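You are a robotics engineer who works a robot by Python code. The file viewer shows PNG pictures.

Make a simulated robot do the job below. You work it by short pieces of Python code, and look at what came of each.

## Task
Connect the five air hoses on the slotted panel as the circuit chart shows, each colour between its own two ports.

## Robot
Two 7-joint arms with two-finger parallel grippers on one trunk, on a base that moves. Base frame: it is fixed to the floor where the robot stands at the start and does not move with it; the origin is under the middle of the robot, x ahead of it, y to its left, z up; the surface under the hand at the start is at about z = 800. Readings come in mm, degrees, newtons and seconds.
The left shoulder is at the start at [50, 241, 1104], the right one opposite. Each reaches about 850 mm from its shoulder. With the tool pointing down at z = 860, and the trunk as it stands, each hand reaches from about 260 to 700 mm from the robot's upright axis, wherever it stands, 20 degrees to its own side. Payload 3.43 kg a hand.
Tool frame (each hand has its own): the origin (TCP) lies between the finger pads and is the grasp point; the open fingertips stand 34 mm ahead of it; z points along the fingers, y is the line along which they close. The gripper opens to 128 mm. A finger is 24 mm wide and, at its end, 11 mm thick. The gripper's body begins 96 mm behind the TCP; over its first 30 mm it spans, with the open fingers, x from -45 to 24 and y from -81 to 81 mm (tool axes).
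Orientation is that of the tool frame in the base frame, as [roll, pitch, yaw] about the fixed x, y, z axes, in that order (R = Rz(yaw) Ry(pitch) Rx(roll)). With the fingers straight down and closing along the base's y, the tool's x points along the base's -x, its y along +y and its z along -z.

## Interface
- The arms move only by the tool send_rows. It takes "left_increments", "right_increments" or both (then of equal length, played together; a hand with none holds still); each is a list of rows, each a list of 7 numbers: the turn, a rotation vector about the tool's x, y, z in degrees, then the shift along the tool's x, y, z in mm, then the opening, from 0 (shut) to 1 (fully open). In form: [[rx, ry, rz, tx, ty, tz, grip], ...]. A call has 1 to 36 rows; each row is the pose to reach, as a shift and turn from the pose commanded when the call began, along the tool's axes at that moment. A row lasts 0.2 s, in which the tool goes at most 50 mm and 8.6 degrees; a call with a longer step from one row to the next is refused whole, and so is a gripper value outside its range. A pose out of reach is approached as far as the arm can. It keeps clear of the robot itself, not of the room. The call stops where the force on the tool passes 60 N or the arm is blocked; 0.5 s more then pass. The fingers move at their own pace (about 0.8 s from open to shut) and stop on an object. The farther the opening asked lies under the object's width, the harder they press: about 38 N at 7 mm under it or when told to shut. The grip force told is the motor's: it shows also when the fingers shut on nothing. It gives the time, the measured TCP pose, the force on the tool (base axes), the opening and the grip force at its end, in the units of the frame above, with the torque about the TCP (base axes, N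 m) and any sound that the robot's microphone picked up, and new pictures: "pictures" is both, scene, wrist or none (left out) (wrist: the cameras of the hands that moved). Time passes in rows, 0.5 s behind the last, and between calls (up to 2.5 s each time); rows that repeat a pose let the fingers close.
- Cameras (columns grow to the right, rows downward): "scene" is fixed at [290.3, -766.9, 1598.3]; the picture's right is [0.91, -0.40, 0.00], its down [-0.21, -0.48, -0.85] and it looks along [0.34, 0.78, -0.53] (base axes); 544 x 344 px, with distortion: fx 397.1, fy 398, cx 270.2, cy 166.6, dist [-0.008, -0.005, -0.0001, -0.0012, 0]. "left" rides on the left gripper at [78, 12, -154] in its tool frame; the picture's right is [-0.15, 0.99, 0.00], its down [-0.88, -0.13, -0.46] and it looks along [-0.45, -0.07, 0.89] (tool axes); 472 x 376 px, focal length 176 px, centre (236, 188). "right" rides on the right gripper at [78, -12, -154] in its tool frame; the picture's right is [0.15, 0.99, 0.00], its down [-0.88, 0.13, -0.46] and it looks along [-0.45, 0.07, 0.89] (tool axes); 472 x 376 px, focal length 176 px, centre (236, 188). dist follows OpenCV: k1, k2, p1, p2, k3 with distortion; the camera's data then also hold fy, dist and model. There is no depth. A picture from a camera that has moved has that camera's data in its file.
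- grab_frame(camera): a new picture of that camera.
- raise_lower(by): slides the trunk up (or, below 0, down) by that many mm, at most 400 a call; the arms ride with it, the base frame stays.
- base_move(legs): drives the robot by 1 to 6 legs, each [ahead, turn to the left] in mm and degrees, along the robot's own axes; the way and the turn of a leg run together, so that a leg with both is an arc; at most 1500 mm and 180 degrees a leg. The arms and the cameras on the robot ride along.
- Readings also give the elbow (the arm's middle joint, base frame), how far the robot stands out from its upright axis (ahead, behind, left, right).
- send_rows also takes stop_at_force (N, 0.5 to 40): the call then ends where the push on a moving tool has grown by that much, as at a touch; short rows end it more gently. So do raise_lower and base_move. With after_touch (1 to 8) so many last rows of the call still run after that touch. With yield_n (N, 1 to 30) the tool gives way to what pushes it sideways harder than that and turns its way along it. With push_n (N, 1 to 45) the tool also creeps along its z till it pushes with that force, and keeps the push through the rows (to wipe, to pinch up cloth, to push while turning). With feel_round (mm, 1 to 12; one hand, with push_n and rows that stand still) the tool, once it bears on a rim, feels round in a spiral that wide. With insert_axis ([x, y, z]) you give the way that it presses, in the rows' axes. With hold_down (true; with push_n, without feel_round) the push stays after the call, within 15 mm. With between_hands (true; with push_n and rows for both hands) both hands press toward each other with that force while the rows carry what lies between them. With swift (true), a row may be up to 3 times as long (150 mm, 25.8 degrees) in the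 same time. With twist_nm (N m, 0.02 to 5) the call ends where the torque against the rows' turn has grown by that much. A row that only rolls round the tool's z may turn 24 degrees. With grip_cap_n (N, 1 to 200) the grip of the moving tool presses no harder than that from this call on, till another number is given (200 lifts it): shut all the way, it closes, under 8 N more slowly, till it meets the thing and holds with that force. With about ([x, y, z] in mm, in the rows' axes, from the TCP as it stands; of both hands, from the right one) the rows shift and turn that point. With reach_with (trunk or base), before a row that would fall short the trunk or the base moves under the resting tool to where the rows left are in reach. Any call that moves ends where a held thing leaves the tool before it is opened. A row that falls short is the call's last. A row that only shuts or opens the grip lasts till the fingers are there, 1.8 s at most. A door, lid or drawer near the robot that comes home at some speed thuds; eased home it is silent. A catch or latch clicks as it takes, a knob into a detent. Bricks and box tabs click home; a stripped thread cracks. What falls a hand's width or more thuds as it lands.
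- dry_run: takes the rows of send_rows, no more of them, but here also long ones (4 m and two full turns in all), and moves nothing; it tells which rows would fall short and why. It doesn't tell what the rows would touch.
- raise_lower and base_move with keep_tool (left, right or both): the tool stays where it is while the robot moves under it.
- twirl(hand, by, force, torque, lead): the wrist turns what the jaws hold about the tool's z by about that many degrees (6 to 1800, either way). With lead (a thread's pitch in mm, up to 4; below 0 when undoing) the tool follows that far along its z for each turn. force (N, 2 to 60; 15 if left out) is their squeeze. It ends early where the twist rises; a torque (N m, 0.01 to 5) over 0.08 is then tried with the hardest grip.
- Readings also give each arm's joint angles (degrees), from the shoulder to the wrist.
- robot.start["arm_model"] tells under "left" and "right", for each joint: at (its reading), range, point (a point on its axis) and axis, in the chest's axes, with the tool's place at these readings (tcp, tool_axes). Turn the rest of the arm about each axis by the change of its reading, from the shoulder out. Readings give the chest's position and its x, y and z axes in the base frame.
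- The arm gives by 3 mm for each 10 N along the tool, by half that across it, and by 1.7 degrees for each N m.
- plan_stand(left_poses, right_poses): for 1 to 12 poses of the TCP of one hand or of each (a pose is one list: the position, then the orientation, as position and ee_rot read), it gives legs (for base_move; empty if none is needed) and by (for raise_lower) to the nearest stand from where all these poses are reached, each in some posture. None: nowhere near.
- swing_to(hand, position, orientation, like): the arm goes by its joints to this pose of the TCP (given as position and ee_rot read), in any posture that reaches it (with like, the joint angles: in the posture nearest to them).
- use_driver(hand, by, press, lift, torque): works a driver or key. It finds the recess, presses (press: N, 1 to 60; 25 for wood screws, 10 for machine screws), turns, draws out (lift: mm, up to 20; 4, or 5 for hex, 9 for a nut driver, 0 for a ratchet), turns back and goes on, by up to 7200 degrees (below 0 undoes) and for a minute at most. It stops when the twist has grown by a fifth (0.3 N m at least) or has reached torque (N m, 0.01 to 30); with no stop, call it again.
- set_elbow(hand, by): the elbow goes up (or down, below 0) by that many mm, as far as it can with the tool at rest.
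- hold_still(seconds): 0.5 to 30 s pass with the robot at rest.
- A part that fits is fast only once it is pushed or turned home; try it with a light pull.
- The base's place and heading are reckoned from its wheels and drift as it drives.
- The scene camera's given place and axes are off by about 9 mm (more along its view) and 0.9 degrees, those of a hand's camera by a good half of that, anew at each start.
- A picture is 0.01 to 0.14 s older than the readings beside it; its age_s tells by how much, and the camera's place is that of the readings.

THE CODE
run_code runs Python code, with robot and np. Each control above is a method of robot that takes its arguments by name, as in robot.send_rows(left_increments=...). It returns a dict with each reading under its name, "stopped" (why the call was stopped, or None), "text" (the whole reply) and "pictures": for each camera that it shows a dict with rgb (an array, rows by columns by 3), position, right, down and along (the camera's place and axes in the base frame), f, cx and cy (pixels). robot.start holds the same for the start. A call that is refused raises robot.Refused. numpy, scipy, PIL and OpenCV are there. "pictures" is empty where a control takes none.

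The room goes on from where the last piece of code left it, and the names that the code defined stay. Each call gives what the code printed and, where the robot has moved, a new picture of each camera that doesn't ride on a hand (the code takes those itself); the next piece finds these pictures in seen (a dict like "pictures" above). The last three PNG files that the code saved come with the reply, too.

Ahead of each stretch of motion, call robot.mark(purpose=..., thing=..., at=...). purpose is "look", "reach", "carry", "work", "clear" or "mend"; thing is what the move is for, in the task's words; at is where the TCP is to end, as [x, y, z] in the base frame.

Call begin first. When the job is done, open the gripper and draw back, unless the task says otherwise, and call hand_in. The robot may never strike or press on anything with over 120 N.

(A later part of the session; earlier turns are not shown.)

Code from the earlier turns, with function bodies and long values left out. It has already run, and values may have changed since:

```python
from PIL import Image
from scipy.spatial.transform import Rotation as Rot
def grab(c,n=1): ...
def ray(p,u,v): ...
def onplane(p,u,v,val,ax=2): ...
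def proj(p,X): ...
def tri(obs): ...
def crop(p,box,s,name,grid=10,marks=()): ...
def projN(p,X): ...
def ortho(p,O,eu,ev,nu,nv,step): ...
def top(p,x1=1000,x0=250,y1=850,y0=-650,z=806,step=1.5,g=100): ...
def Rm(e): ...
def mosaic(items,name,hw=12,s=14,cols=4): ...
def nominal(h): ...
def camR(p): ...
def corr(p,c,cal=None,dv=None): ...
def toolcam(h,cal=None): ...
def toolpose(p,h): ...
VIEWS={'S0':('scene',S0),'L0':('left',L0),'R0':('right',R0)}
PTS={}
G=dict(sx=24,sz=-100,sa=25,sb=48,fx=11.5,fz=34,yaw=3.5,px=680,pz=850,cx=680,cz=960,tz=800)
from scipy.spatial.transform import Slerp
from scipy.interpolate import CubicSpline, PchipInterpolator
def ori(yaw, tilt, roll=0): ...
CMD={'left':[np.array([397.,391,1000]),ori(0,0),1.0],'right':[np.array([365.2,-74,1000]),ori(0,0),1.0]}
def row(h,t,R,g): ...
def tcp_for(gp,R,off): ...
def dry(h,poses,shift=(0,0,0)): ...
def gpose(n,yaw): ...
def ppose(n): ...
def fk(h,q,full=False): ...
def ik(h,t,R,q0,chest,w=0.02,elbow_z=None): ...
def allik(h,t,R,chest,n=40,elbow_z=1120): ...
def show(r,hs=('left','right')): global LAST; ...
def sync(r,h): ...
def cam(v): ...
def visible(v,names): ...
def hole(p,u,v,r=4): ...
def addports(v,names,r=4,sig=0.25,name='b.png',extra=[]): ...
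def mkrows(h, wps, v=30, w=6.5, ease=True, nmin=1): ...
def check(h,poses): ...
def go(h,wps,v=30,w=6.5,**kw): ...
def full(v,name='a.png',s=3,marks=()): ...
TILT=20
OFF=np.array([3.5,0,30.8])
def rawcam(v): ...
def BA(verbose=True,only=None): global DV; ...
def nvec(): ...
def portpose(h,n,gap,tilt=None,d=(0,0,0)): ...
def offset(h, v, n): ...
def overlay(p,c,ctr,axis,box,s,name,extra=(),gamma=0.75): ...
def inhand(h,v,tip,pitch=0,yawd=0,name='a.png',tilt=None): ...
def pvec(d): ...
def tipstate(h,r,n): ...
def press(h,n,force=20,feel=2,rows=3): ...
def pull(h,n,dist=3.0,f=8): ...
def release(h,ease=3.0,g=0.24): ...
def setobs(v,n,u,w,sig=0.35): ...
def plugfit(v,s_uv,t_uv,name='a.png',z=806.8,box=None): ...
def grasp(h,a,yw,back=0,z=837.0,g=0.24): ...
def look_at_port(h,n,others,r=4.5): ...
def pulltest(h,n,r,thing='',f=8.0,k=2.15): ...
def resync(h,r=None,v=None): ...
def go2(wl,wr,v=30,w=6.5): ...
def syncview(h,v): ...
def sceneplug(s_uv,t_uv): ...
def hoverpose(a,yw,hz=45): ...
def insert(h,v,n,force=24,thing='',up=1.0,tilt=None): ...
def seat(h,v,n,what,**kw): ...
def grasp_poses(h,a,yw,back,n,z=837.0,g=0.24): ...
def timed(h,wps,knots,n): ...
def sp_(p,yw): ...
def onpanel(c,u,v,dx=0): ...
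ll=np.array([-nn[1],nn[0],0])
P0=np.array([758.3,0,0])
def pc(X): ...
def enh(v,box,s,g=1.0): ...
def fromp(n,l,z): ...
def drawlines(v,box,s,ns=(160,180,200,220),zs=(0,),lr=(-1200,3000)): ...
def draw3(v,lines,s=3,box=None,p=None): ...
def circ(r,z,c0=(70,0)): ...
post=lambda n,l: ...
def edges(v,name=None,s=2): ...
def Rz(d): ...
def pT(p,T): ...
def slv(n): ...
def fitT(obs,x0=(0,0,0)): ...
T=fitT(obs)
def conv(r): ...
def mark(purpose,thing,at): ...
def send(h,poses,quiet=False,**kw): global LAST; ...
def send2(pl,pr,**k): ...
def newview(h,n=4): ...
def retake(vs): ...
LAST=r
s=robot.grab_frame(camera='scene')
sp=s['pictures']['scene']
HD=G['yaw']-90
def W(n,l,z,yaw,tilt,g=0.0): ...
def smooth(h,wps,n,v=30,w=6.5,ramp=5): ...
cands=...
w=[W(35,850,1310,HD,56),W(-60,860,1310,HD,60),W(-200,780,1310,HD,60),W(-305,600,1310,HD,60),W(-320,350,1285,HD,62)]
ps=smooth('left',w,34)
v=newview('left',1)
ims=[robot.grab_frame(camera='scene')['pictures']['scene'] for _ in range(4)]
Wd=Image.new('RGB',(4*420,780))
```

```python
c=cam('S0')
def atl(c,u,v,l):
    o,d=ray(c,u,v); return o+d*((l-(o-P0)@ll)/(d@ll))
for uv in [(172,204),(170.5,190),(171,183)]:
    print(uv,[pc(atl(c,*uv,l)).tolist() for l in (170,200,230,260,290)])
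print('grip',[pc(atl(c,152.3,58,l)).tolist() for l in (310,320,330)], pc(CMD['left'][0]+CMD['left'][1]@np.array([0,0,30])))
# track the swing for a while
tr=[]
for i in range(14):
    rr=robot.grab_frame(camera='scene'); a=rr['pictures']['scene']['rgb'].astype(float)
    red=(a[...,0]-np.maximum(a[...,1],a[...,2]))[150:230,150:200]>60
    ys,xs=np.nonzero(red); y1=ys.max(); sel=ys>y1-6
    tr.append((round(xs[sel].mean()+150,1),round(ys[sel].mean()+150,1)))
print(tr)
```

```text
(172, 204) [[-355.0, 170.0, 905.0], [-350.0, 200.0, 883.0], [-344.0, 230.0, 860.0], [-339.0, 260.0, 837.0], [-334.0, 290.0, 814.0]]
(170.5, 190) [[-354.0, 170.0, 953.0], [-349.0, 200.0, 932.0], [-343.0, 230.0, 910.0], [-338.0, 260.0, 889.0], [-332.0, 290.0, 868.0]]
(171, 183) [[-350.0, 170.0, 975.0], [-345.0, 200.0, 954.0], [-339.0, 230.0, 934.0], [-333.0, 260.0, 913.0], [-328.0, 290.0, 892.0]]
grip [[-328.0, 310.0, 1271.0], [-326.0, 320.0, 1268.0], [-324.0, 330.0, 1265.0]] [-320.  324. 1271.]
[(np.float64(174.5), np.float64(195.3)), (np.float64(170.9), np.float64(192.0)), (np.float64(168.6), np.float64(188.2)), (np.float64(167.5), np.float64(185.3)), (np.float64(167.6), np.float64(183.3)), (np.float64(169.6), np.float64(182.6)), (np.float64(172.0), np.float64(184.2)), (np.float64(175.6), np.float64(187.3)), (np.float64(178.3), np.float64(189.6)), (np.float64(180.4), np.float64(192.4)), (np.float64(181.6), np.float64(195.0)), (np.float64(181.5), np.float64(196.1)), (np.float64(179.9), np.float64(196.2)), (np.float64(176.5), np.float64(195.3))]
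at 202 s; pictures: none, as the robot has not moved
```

```python
def lay(nf=-315,lf=655,yw=HD):
    return [W(-308,322,1215,HD,65),W(-308,385,1135,HD,58),W(-310,490,1020,HD,50),W(-312,585,915,HD,45),W(nf,lf-8,850,yw,46),W(nf,lf,834.5,yw,47)]
for a in [(-315,655,HD),(-300,640,HD),(-270,640,HD)]:
    ps=smooth('left',lay(*a),32,ramp=4); print(a,check('left',ps))
```

```text
(-315, 655, np.float64(-85.93907294387711)) True
(-300, 640, np.float64(-85.93907294387711)) True
(-270, 640, np.float64(-85.93907294387711)) True
at 205 s; pictures: scene
```

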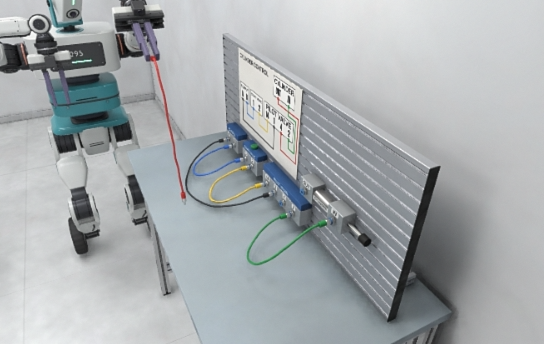

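```python
w=lay(-310,652); w[-1][0][2]=835.5
ps=smooth('left',w,28,ramp=4); assert check('left',ps)
mark('carry','red hose: lay it on the front of the table to take it by both plugs',ps[-1][0])
r=send('left',ps)
v=newview('left',2); print(v); full(v,'a.png',s=3)
sp=grab('scene',3); crop(sp,(110,100,330,280),7,'b.png',grid=10)
```

```text
t 213.2 stopped None
  left [403.6, 629.3, 835.1] [-180.0, 46.7, 93.98] F [0.1, -0.3, 0.7] T [-0.02, -0.02, -0.03] open 12.6 38.1 q [83.9, 49.8, -108.4, 130.7, 23.0, -74.6, 95.7] el [670.1, 876.2, 1080.8]
   left joints allow a turn about the tool's z of : [300.0, -160.0]
  err [ 0.7  0.9 -0.4] [ 0.3  0.  -0.1] rows 28 panel coords tcp [-309.  653.  835.] elbow [ -26.  880. 1081.]
L46
at 213 s; pictures: scene, a.png, b.png
```

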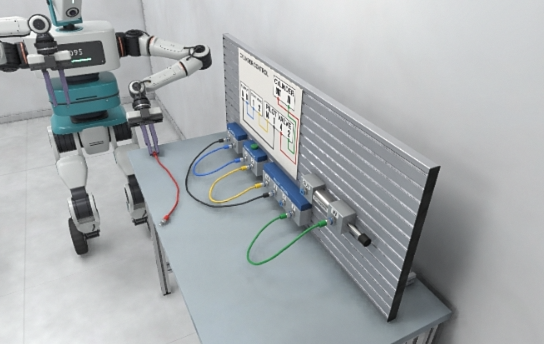

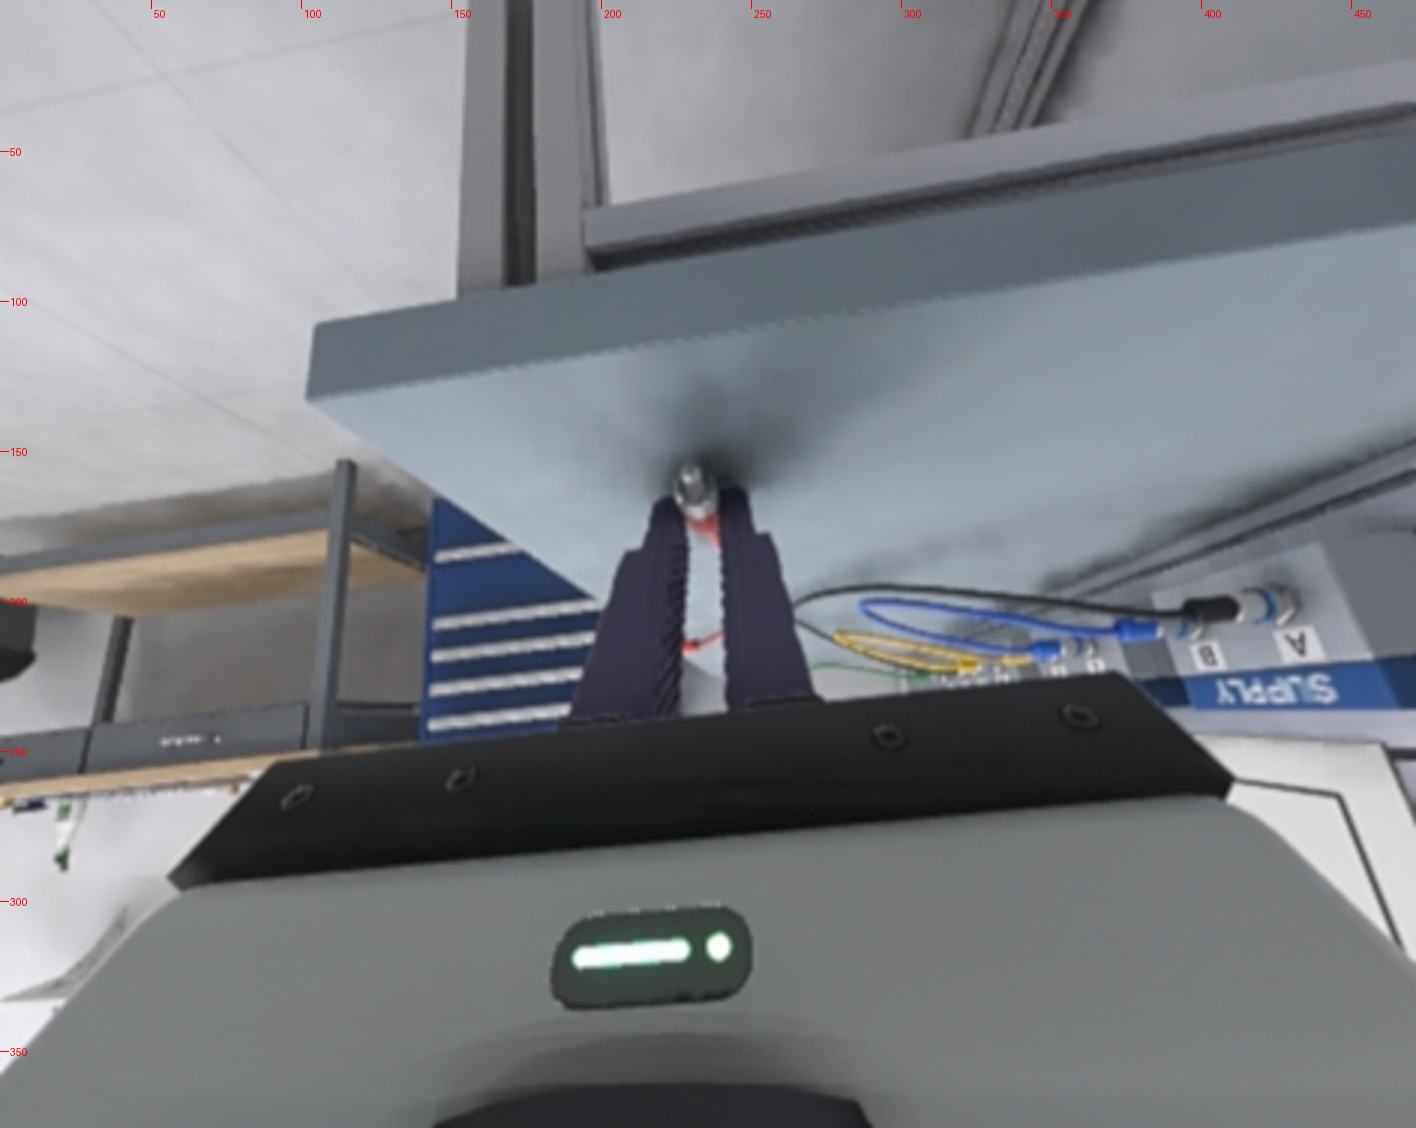

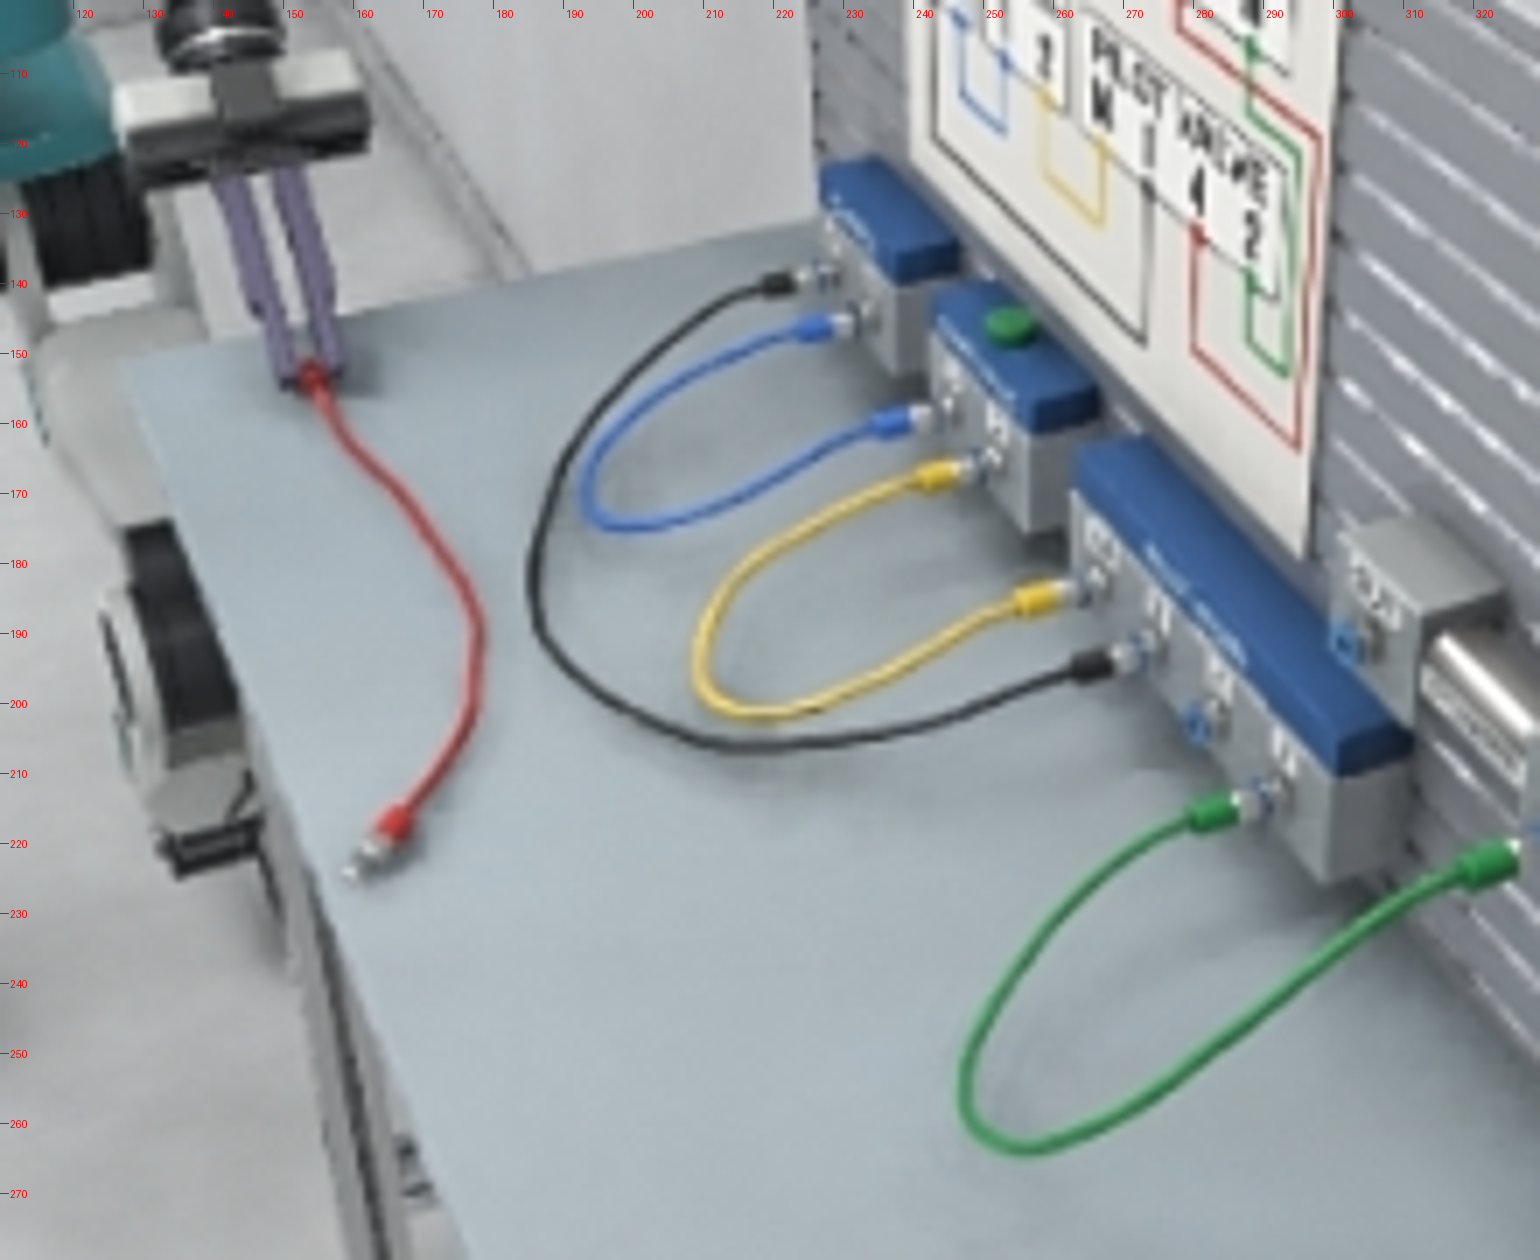

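```python
aR,ywR=sceneplug((165.8,217.3),(159.4,224.2)); print(pc(aR))
c=cam('S0'); print([pc(onplane(c,u,v,803)).tolist() for u,v in [(154,153.5),(160,164),(170,174),(177.5,187),(177,200),(172,210)]])
print('edge',pc(onplane(c,155,228,800)),pc(onplane(c,127.5,151,800)))
am=robot.start['arm_model']
for h in am:
    print(h)
    if isinstance(am[h],dict):
        for k,v in am[h].items(): print('  ',k,v)
    else: print(am[h])
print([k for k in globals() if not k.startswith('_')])
```

```text
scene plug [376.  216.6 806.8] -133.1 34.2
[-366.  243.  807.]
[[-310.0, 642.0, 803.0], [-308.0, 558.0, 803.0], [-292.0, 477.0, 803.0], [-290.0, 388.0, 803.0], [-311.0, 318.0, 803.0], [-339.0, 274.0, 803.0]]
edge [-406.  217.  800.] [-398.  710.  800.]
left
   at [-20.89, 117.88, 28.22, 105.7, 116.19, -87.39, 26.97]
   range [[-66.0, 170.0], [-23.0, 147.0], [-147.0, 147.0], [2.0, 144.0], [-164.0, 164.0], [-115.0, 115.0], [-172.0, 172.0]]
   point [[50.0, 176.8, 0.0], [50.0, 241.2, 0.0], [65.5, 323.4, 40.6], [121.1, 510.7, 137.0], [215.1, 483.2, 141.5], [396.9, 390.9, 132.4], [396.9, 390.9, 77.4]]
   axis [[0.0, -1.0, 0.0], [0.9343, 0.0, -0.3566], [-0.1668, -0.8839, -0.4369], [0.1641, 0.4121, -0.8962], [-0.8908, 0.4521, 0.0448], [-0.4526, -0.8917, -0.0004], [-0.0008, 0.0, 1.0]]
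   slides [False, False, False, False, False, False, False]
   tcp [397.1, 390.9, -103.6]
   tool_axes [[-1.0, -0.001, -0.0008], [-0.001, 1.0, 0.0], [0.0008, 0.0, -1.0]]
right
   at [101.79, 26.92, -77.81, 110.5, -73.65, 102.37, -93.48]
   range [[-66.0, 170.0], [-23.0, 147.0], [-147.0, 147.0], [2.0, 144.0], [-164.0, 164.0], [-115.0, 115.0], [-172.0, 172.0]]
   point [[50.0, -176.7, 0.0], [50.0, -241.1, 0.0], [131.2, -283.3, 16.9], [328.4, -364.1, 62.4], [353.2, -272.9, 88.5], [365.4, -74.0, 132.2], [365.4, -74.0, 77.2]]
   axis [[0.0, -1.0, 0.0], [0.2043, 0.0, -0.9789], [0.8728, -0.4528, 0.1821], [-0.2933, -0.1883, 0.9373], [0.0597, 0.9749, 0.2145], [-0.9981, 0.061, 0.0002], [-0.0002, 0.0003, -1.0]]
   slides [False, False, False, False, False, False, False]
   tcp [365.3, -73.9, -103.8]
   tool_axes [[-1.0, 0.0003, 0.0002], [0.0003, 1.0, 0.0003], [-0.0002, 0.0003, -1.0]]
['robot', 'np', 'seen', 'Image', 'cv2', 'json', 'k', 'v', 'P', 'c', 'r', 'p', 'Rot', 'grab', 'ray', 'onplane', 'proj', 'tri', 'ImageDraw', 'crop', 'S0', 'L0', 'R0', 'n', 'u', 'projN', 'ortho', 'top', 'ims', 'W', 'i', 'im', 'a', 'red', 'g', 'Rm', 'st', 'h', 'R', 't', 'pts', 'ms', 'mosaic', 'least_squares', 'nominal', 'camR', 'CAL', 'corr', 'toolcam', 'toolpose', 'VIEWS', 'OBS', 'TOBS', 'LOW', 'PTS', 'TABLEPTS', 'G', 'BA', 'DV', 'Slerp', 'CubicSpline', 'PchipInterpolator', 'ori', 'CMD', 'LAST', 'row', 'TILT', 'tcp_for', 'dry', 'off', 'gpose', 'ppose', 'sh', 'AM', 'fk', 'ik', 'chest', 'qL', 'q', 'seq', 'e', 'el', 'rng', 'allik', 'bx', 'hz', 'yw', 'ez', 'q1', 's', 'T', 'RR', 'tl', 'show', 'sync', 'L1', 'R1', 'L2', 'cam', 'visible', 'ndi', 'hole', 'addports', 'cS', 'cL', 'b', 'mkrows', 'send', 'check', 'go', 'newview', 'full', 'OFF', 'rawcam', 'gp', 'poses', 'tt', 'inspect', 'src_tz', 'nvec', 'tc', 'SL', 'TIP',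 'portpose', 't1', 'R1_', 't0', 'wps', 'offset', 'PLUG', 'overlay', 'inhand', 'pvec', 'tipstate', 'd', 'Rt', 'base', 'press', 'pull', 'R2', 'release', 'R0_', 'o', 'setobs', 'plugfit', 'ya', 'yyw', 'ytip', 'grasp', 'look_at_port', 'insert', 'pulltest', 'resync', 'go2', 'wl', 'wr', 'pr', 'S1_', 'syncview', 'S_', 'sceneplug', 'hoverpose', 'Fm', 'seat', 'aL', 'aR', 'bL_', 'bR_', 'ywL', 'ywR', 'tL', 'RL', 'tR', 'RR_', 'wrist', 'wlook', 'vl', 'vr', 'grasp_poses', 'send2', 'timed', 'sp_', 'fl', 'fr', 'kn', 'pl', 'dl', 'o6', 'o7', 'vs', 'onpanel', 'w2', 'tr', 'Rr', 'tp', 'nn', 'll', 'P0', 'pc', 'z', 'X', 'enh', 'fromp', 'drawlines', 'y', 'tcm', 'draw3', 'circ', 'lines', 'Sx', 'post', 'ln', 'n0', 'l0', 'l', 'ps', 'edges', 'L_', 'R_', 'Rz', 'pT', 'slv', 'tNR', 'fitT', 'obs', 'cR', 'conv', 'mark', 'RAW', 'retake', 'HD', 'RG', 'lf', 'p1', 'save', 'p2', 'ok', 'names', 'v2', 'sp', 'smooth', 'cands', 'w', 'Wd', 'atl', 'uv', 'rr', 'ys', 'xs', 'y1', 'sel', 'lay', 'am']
at 213 s; pictures: none, as the robot has not moved
```

```python
aL0=fromp(-309,636,806.8); ywL0=94.0
def gp_(a,yw,hz=0):
    R=ori(yw,TILT); return tcp_for(np.array(a)+[0,0,hz],R,OFF),R
def toR(st,t,R):
    o=fromp(st[0],st[1],0); Q=Rz(-st[2]); return Q@(np.array(t)-o),Q@R
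def fromR(st,X): return fromp(st[0],st[1],0)+Rz(st[2])@np.array(X,float)
CH=np.array([0,0,1103.])
def seqik(h,st,poses,q0,ez=None):
    out=[]; q=np.array(q0,float)
    for t,R in poses:
        q,e,el=ik(h,*toR(st,t,R),q,CH,w=0.02,elbow_z=ez); out.append((q.round(0).astype(int).tolist(),round(e,1),pc(fromR(st,el)).astype(int).tolist()))
    return out
qL=LAST['left_joint angles']; qR=LAST['right_joint angles']
for st in [(-686,150,4),(-686,250,4),(-686,330,4),(-700,330,-10),(-720,400,-20)]:
    print(st)
    for x in seqik('left',st,[(fromR(st,[450,290,1080]),ori(st[2],30)),(fromR(st,[450,330,1000]),ori(st[2]+45,25)),gp_(aL0,ywL0),gp_(fromp(-200,330,900),45),portpose('left','P4',12)],qL,1130): print('  L',x)
    for x in seqik('right',st,[gp_(aR,-70,100),gp_(aR,-133),gp_(fromp(-250,50,900),-60),portpose('right','OUT',12)],qR,1150): print('  R',x)
```

```text
(-686, 150, 4)
  L ([97, 64, -59, 120, 86, -103, 53], np.float64(0.0), [-486, 662, 1131])
  L ([97, 60, -77, 118, 77, -110, 97], np.float64(0.0), [-466, 650, 1130])
  L ([118, 79, -130, 114, 73, -88, 126], np.float64(0.0), [-564, 692, 1127])
  L ([96, 35, -88, 108, 78, -101, 112], np.float64(0.0), [-372, 553, 1131])
  L ([95, -1, -97, 65, 79, -78, 69], np.float64(0.0), [-327, 365, 1130])
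  R ([99, -19, -87, 81, -83, 111, -6], np.float64(0.0), [-354, 29, 1151])
  R ([101, -18, -111, 71, -59, 87, 39], np.float64(0.0), [-350, 20, 1149])
  R ([99, 18, -91, 102, -92, 107, -33], np.float64(0.0), [-339, -167, 1151])
  R ([99, 32, -82, 86, -99, 92, -127], np.float64(0.0), [-368, -241, 1150])
(-686, 250, 4)
  L ([97, 64, -59, 120, 86, -103, 53], np.float64(0.0), [-486, 762, 1131])
  L ([97, 60, -77, 118, 77, -110, 97], np.float64(0.0), [-466, 750, 1130])
  L ([104, 67, -116, 121, 77, -93, 144], np.float64(0.0), [-500, 769, 1129])
  L ([95, 17, -87, 98, 78, -104, 119], np.float64(0.0), [-335, 564, 1130])
  L ([93, -22, -94, 39, 78, -78, 62], np.float64(4.7), [-356, 356, 1114])
  R ([99, -1, -87, 104, -81, 111, -1], np.float64(0.0), [-330, 33, 1151])
  R ([100, 2, -108, 93, -67, 86, 43], np.float64(0.0), [-329, 18, 1150])
  R ([101, 36, -93, 113, -94, 105, -41], np.float64(0.0), [-378, -158, 1151])
  R ([101, 46, -84, 88, -96, 89, -138], np.float64(0.0), [-411, -199, 1150])
(-686, 330, 4)
  L ([97, 64, -59, 120, 86, -103, 53], np.float64(0.0), [-486, 842, 1131])
  L ([97, 60, -77, 118, 77, -110, 97], np.float64(0.0), [-466, 830, 1130])
  L ([100, 54, -110, 122, 81, -95, 158], np.float64(0.0), [-439, 810, 1129])
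  L ([95, 3, -87, 85, 77, -104, 120], np.float64(0.0), [-326, 566, 1130])
  L ([90, -22, -91, 45, 71, -72, 68], np.float64(53.7), [-356, 436, 1103])
  R ([99, 14, -87, 118, -80, 111, -2], np.float64(0.0), [-334, 32, 1151])
  R ([100, 16, -109, 106, -71, 87, 41], np.float64(0.0), [-337, 19, 1150])
  R ([103, 50, -96, 117, -96, 102, -52], np.float64(0.0), [-428, -137, 1150])
  R ([103, 54, -88, 85, -94, 87, -149], np.float64(0.0), [-444, -150, 1150])
(-700, 330, -10)
  L ([97, 64, -59, 120, 86, -103, 53], np.float64(0.0), [-382, 778, 1131])
  L ([97, 60, -77, 118, 77, -110, 97], np.float64(0.0), [-365, 762, 1130])
  L ([111, 75, -123, 131, 79, -96, 160], np.float64(0.0), [-429, 815, 1128])
  L ([95, 21, -88, 97, 80, -107, 129], np.float64(0.0), [-284, 572, 1131])
  L ([93, -22, -101, 25, 85, -78, 63], np.float64(2.4), [-354, 354, 1116])
  R ([99, 0, -87, 104, -86, 110, -17], np.float64(0.0), [-408, 28, 1151])
  R ([100, -2, -109, 88, -69, 89, 28], np.float64(0.0), [-407, 36, 1150])
  R ([100, 28, -94, 99, -99, 100, -61], np.float64(0.0), [-472, -109, 1151])
  R ([99, 26, -82, 61, -96, 86, -159], np.float64(0.0), [-464, -100, 1150])
(-720, 400, -20)
  L ([97, 64, -59, 120, 86, -103, 53], np.float64(0.0), [-329, 786, 1131])
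  L ([97, 60, -77, 118, 77, -110, 97], np.float64(0.0), [-316, 767, 1130])
  L ([110, 76, -121, 134, 82, -98, 171], np.float64(0.7), [-374, 835, 1123])
  L ([95, 23, -88, 92, 80, -107, 132], np.float64(0.0), [-268, 572, 1131])
  L ([91, -22, -96, 12, 79, -76, 60], np.float64(16.2), [-375, 363, 1106])
  R ([99, 2, -88, 100, -92, 108, -33], np.float64(0.0), [-488, 44, 1151])
  R ([100, -5, -110, 80, -71, 91, 13], np.float64(0.0), [-477, 76, 1150])
  R ([100, 20, -95, 82, -101, 94, -79], np.float64(0.0), [-538, -39, 1151])
  R ([101, 11, -89, 40, -91, 76, -171], np.float64(29.2), [-512, 0, 1161])
at 213 s; pictures: none, as the robot has not moved
```

```python
ST=(-496,1132,-84.8)
t,R,_=CMD['left']; t=t-[0,0,0.7]
tuck=(fromR(ST,[440,225,1040]),ori(ST[2]+15,25),0.24)
p0=[(t,R,0.0),(t,R,0.24),(t,R,0.24),(t,R,0.24)]
save=[x for x in CMD['left']]; CMD['left']=[t,R,0.24]
p1=mkrows('left',[(t+[0,0,45]+ll*8,R,0.24),tuck],v=28); CMD['left']=save
ps=p0[1:]+p1; assert check('left',ps)
mark('clear','let go of the red hose and lift the hand',tuck[0])
r=send('left',ps); print(r['stands out'],r['robot x, y, heading'],r['chest position'])
v=newview('left',3); print(v); full(v,'a.png',s=3)
sp=grab('scene',4); crop(sp,(120,130,220,240),12,'b.png',grid=10)
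```

```text
t 216.8 stopped None
  left [447.2, 677.1, 1040.1] [-179.8, 25.1, 110.08] F [0.6, -0.3, 0.0] T [0.02, 0.0, 0.02] open 30.6 0.1 q [111.2, 52.2, -84.0, 122.3, 88.1, -99.5, 83.0] el [677.1, 901.3, 1183.5]
   left joints allow a turn about the tool's z of : [250.0, -90.0]
  err [-0.1  0.9  0.1] [-0.2  0.1 -0.2] rows 13 panel coords tcp [-262.  697. 1040.] elbow [ -17.  905. 1184.]
[471.0, 280.0, 535.0, 445.0] [179.6, 1102.6, -84.3] [181.9, 1094.2, 1108.5]
L47
at 217 s; pictures: scene, a.png, b.png
```

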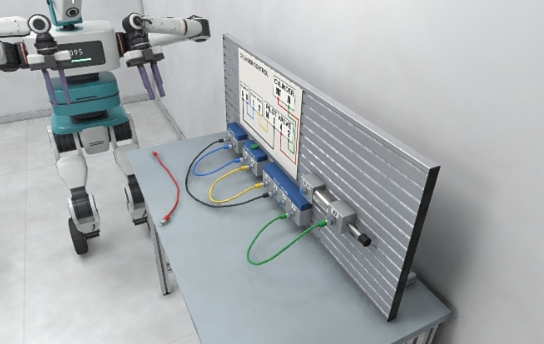

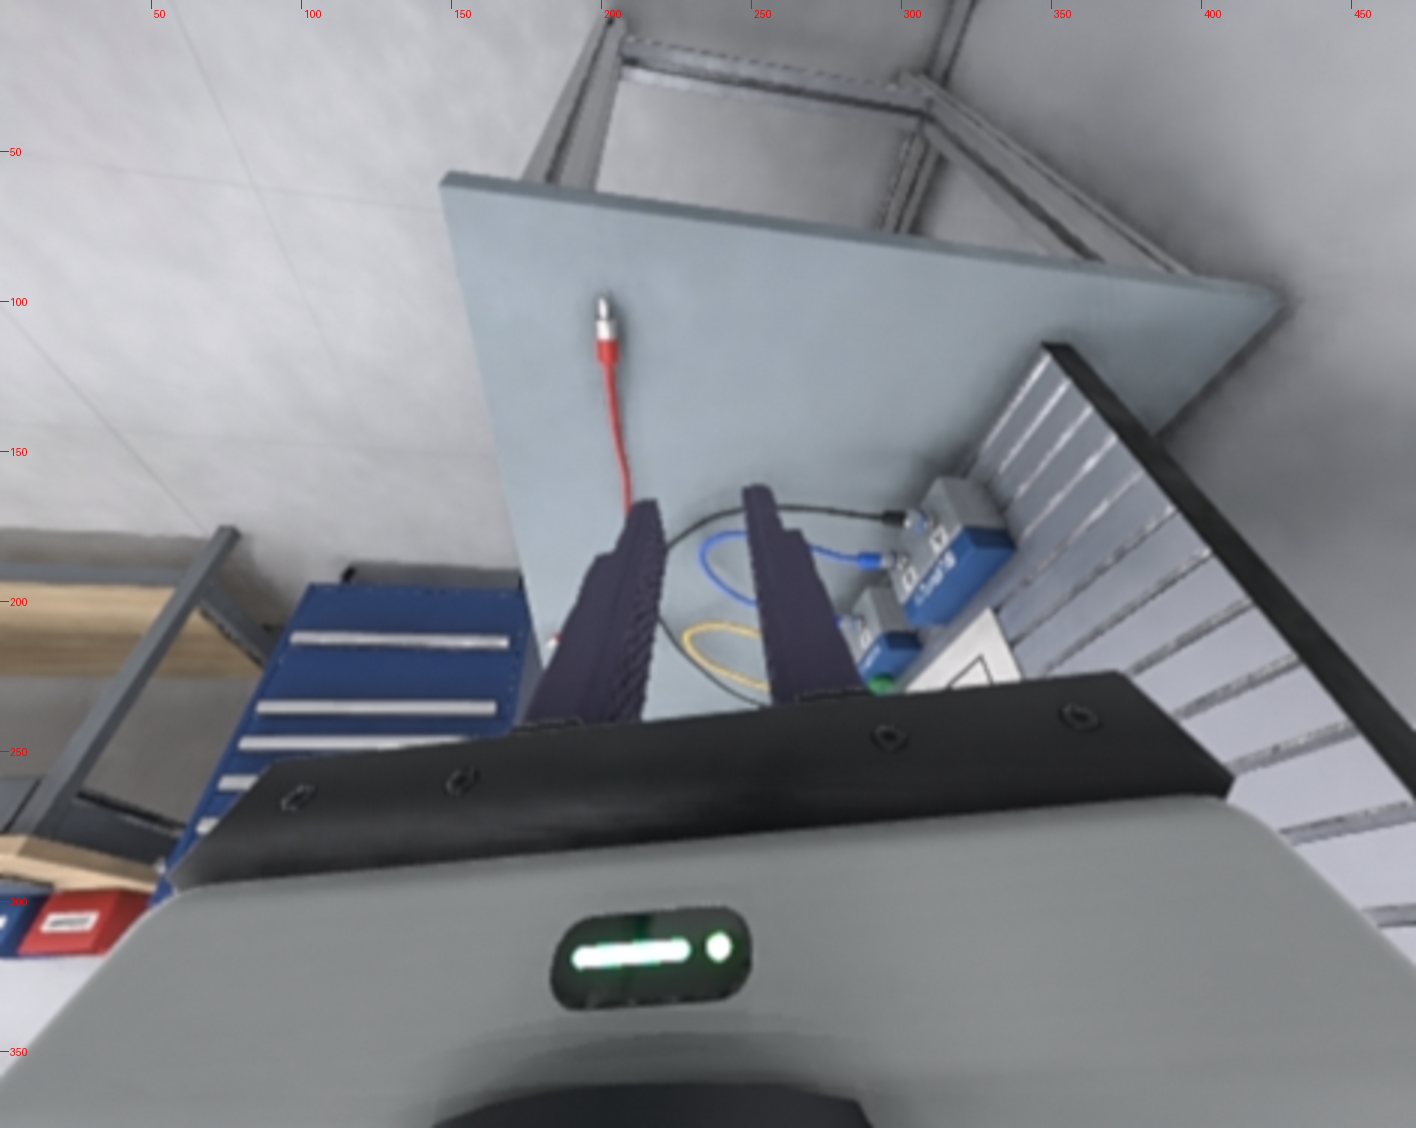

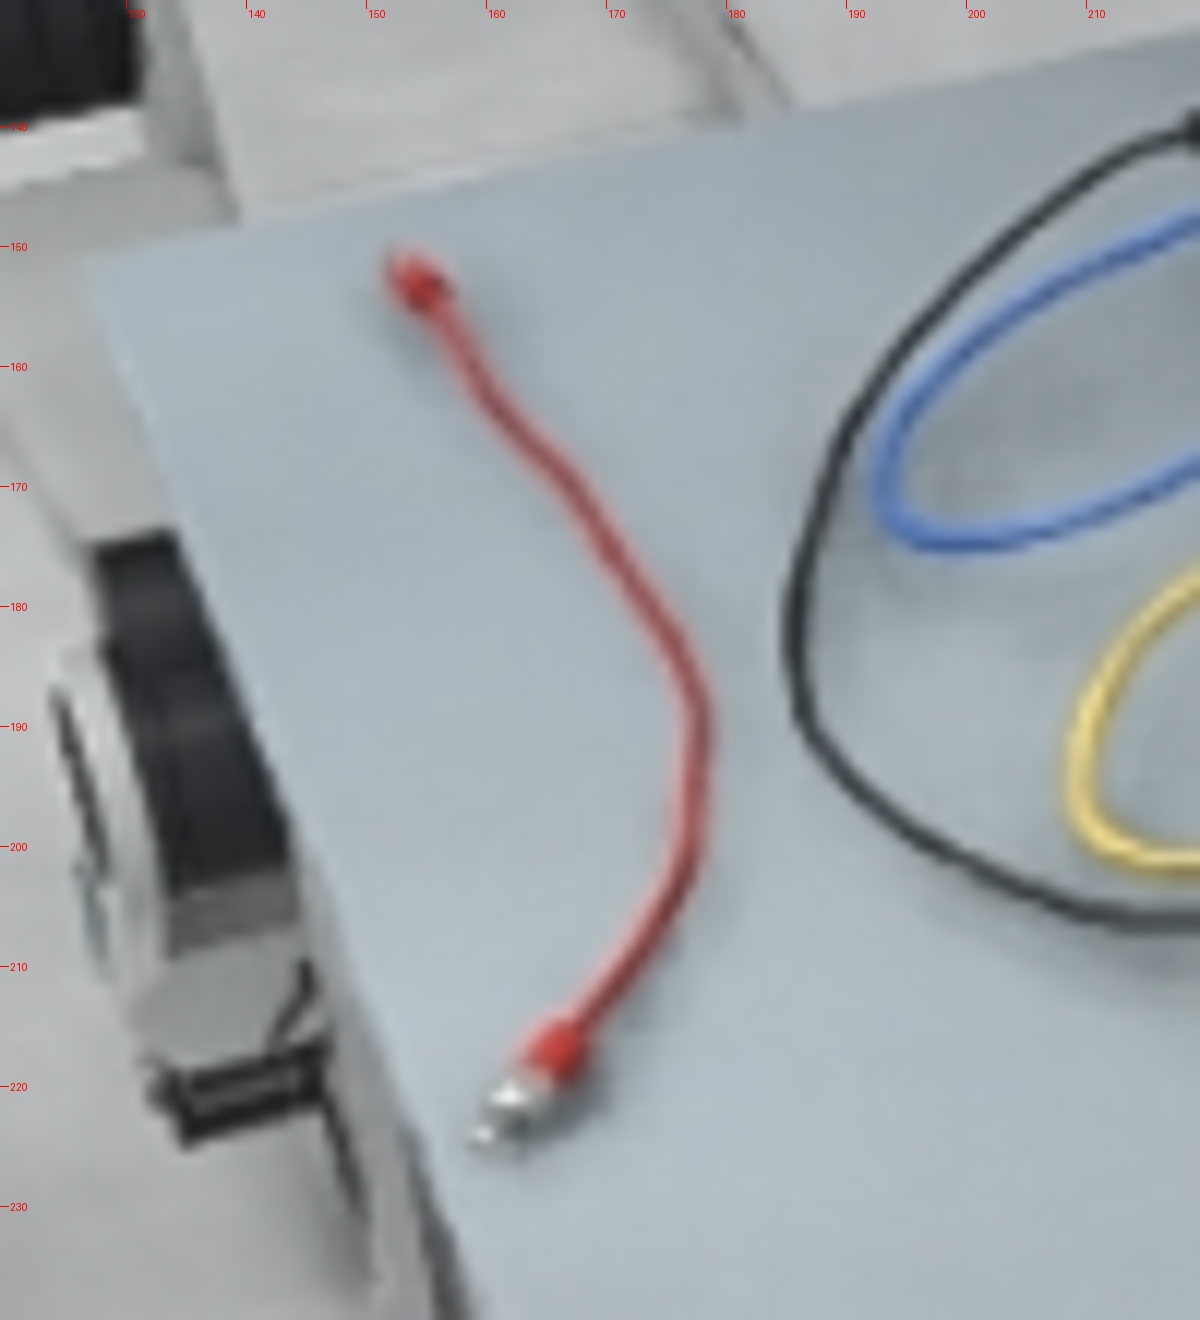

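```python
aL0,ywL0=plugfit('L47',(202,116.7),(200.6,98.3)); print(pc(aL0))
def simlegs(st,legs,k=25):
    out=[tuple(st)]; n_,l_,h_=st
    for a,tn in legs:
        for i in range(k):
            hm=np.radians(h_+tn/k/2-G['yaw']); n_+=a/k*np.cos(hm); l_+=a/k*np.sin(hm); h_+=tn/k; out.append((n_,l_,h_))
    return out
def boxd(p,lo,hi): return np.linalg.norm(np.maximum(0,np.maximum(np.array(lo)-p,p-np.array(hi))))
def armpts(h,q):
    T_,R_,pts=fk(h,q,True); P_=[pts[1],pts[3],pts[5],T_]; return [P_[i]+(P_[i+1]-P_[i])*s+np.array([8,0,1108]) for i in range(3) for s in np.linspace(0,1,5)]
def sweep(legs):
    ss=simlegs(ST,legs); ap=armpts('left',LAST['left_joint angles'])
    dp=min((boxd(pc(fromR(s,p)),(0,-336,800),(23,671,1219)),i) for i,s in enumerate(ss) for p in ap)
    dt=min((boxd(np.array([s[0],s[1],800]),(-400,-379,0),(159,717,800)),i) for i,s in enumerate(ss))
    print(legs,'end',np.round(ss[-1],1),'arm-panel',np.round(dp),'axis-table',np.round(dt))
print(pc(Rz(T[2])@np.array([179.6,1102.6,0])+[T[0],T[1],0]), -84.3+T[2])
sweep([[221,-54.7],[221,54.5],[555,0],[0,89]])
sweep([[170,-55],[280,54],[540,0],[0,90]])
sweep([[160,-50],[330,49.5],[500,0],[0,89.5]])
```

```text
sleeve [405.2 607.7 806.8] len 37.3 yaw 97.9
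[-309.  631.  807.]
[-499. 1129.    0.] -84.81513764239376
[[221, -54.7], [221, 54.5], [555, 0], [0, 89]] end [-675.2  195.5    4. ] arm-panel [111.   6.] axis-table [275.  75.]
[[170, -55], [280, 54], [540, 0], [0, 90]] end [-689.2  204.8    4.2] arm-panel [117.   7.] axis-table [289.  75.]
[[160, -50], [330, 49.5], [500, 0], [0, 89.5]] end [-683.8  198.4    4.2] arm-panel [116.   7.] axis-table [284.  75.]
at 217 s; pictures: a.png
```

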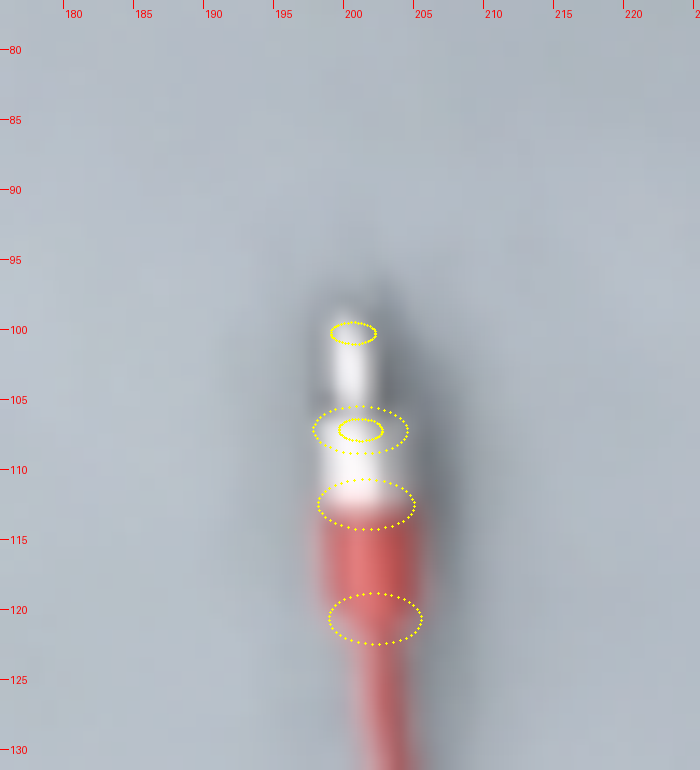

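```python
c=cam('S0'); print('right wheel outer',pc(onplane(c,75,250,0)))
legs=[[175,-55],[285,54.6],[535,0],[0,89.3]]; sweep(legs)
se=simlegs(ST,legs)[-1]
mark('reach','red hose: drive back to the front of the panel',fromR(se,[440,225,1040]))
r0=robot.base_move(legs=legs); r=conv(r0); show(r); print(r['robot x, y, heading'],r['stands out'],r0['text'][:300])
vl=newview('left'); vr=newview('right'); print(vl,vr)
edges(vl,'a.png',s=3); edges(vr,'b.png',s=3)
```

```text
right wheel outer [-731. 1179.    0.]
[[175, -55], [285, 54.6], [535, 0], [0, 89.3]] end [-686.5  200.8    4.1] arm-panel [117.   7.] axis-table [287.  75.]
t 228.5 stopped None
  left [502.8, 431.6, 1039.2] [-179.8, 25.2, -157.92] F [-0.2, 0.0, -0.5] T [0.03, 0.01, -0.01] open 30.6 0.1 q [111.0, 51.9, -83.9, 122.1, 87.9, -99.8, 83.5] el [274.6, 652.3, 1184.1]
  right [460.4, 110.6, 1039.5] [179.8, 9.8, -173.22] F [-0.8, 0.4, 0.0] T [-0.01, 0.01, -0.01] open 31.0 0.1 q [124.3, 32.0, -93.0, 117.5, -66.9, 89.2, -95.1] el [414.6, -198.6, 1263.3]
[101.7, 166.5, 7.3] [471.0, 280.0, 534.0, 446.0] time: 228.5
left_position: [507.5, 446.1, 1039.2]
left_ee_rot: [-179.8, 25.2, -157.4]
left_contact_force: [-0.2, 0.0, -0.5]
left_torque: [0.03, 0.01, -0.01]
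left_opening: 30.6
left_gripper_force: 0.1
left_joint angles: [111.0, 51.9, -83.9, 122.1, 87.9, -99.8, 83.5]
left_elbow: [277.3, 664.7, 1184.1]
L48 R13
at 229 s; pictures: scene, a.png, b.png
```

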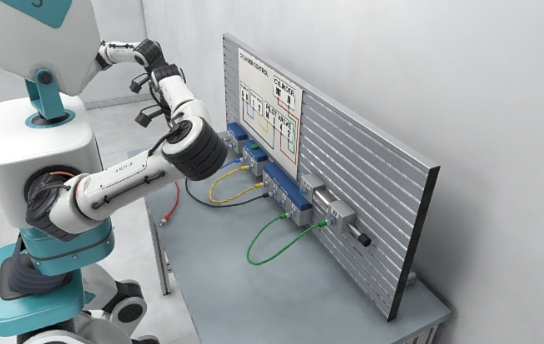

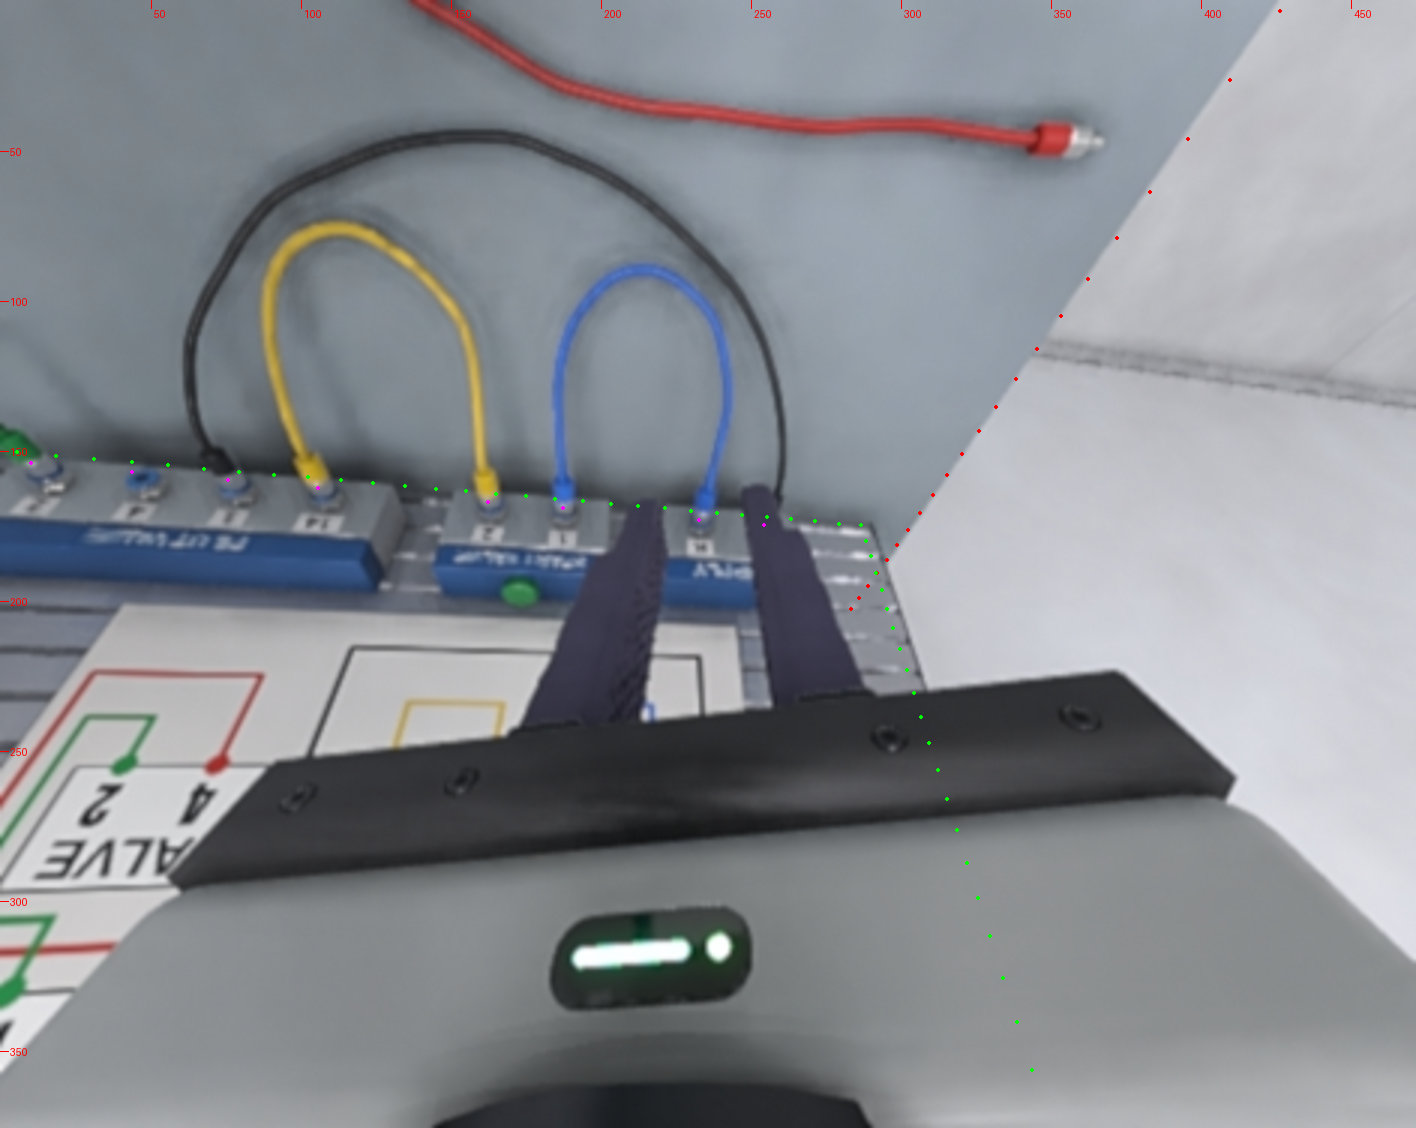

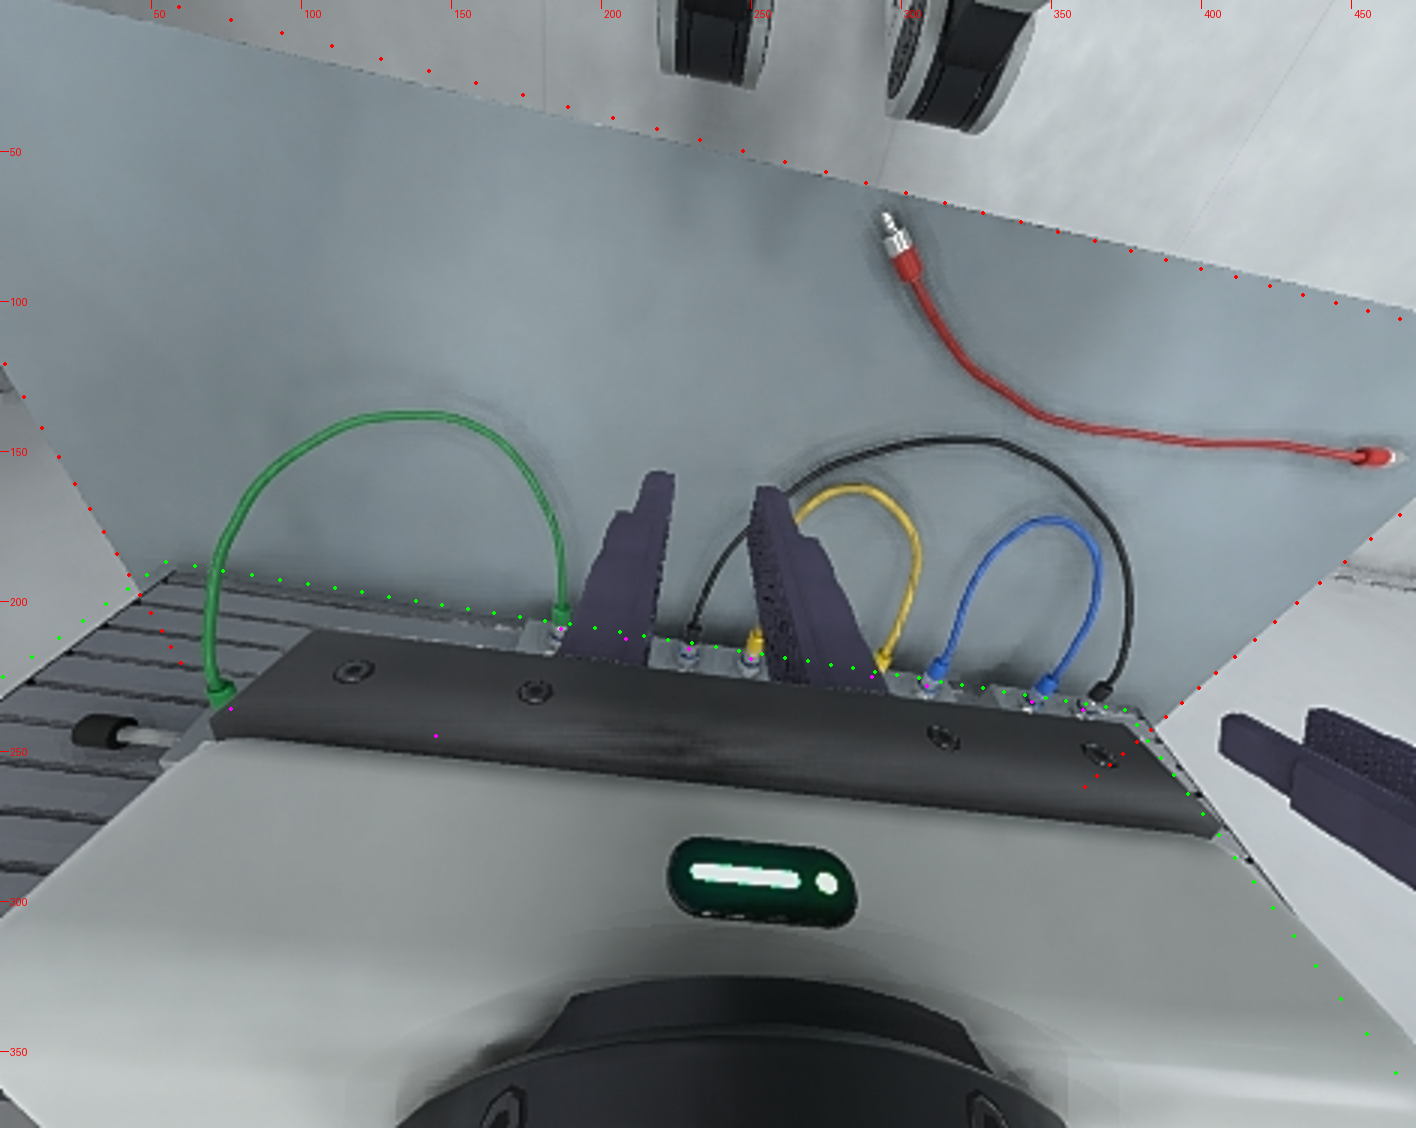

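```python
L_=VIEWS['L48'][1]; R_=VIEWS['R13'][1]
FE=[('L48','P4',47.5,159.3),('L48','sP14',103.5,155.5),('L48','sS2',161.5,160),('L48','sS1',187.5,163),('L48','sB',235,166.5),('L48','sP1',71.3,153),('L48','rL',350,46.3),
('R13','sP2',187,205),('R13','sIN',73.5,230),('R13','sP1',231,211),('R13','sP14',251.5,213),('R13','sS1',312.5,223),('R13','sB',348.5,228),('R13','sA',366.5,230),('R13','rR',302,87.5),('R13','rL',458,152)]
mosaic([(VIEWS[v][1],u,w,f'{v} {n} {u} {w}') for v,n,u,w in FE],'a.png',hw=12,s=14,cols=4)
```

```text
at 229 s; pictures: a.png
```

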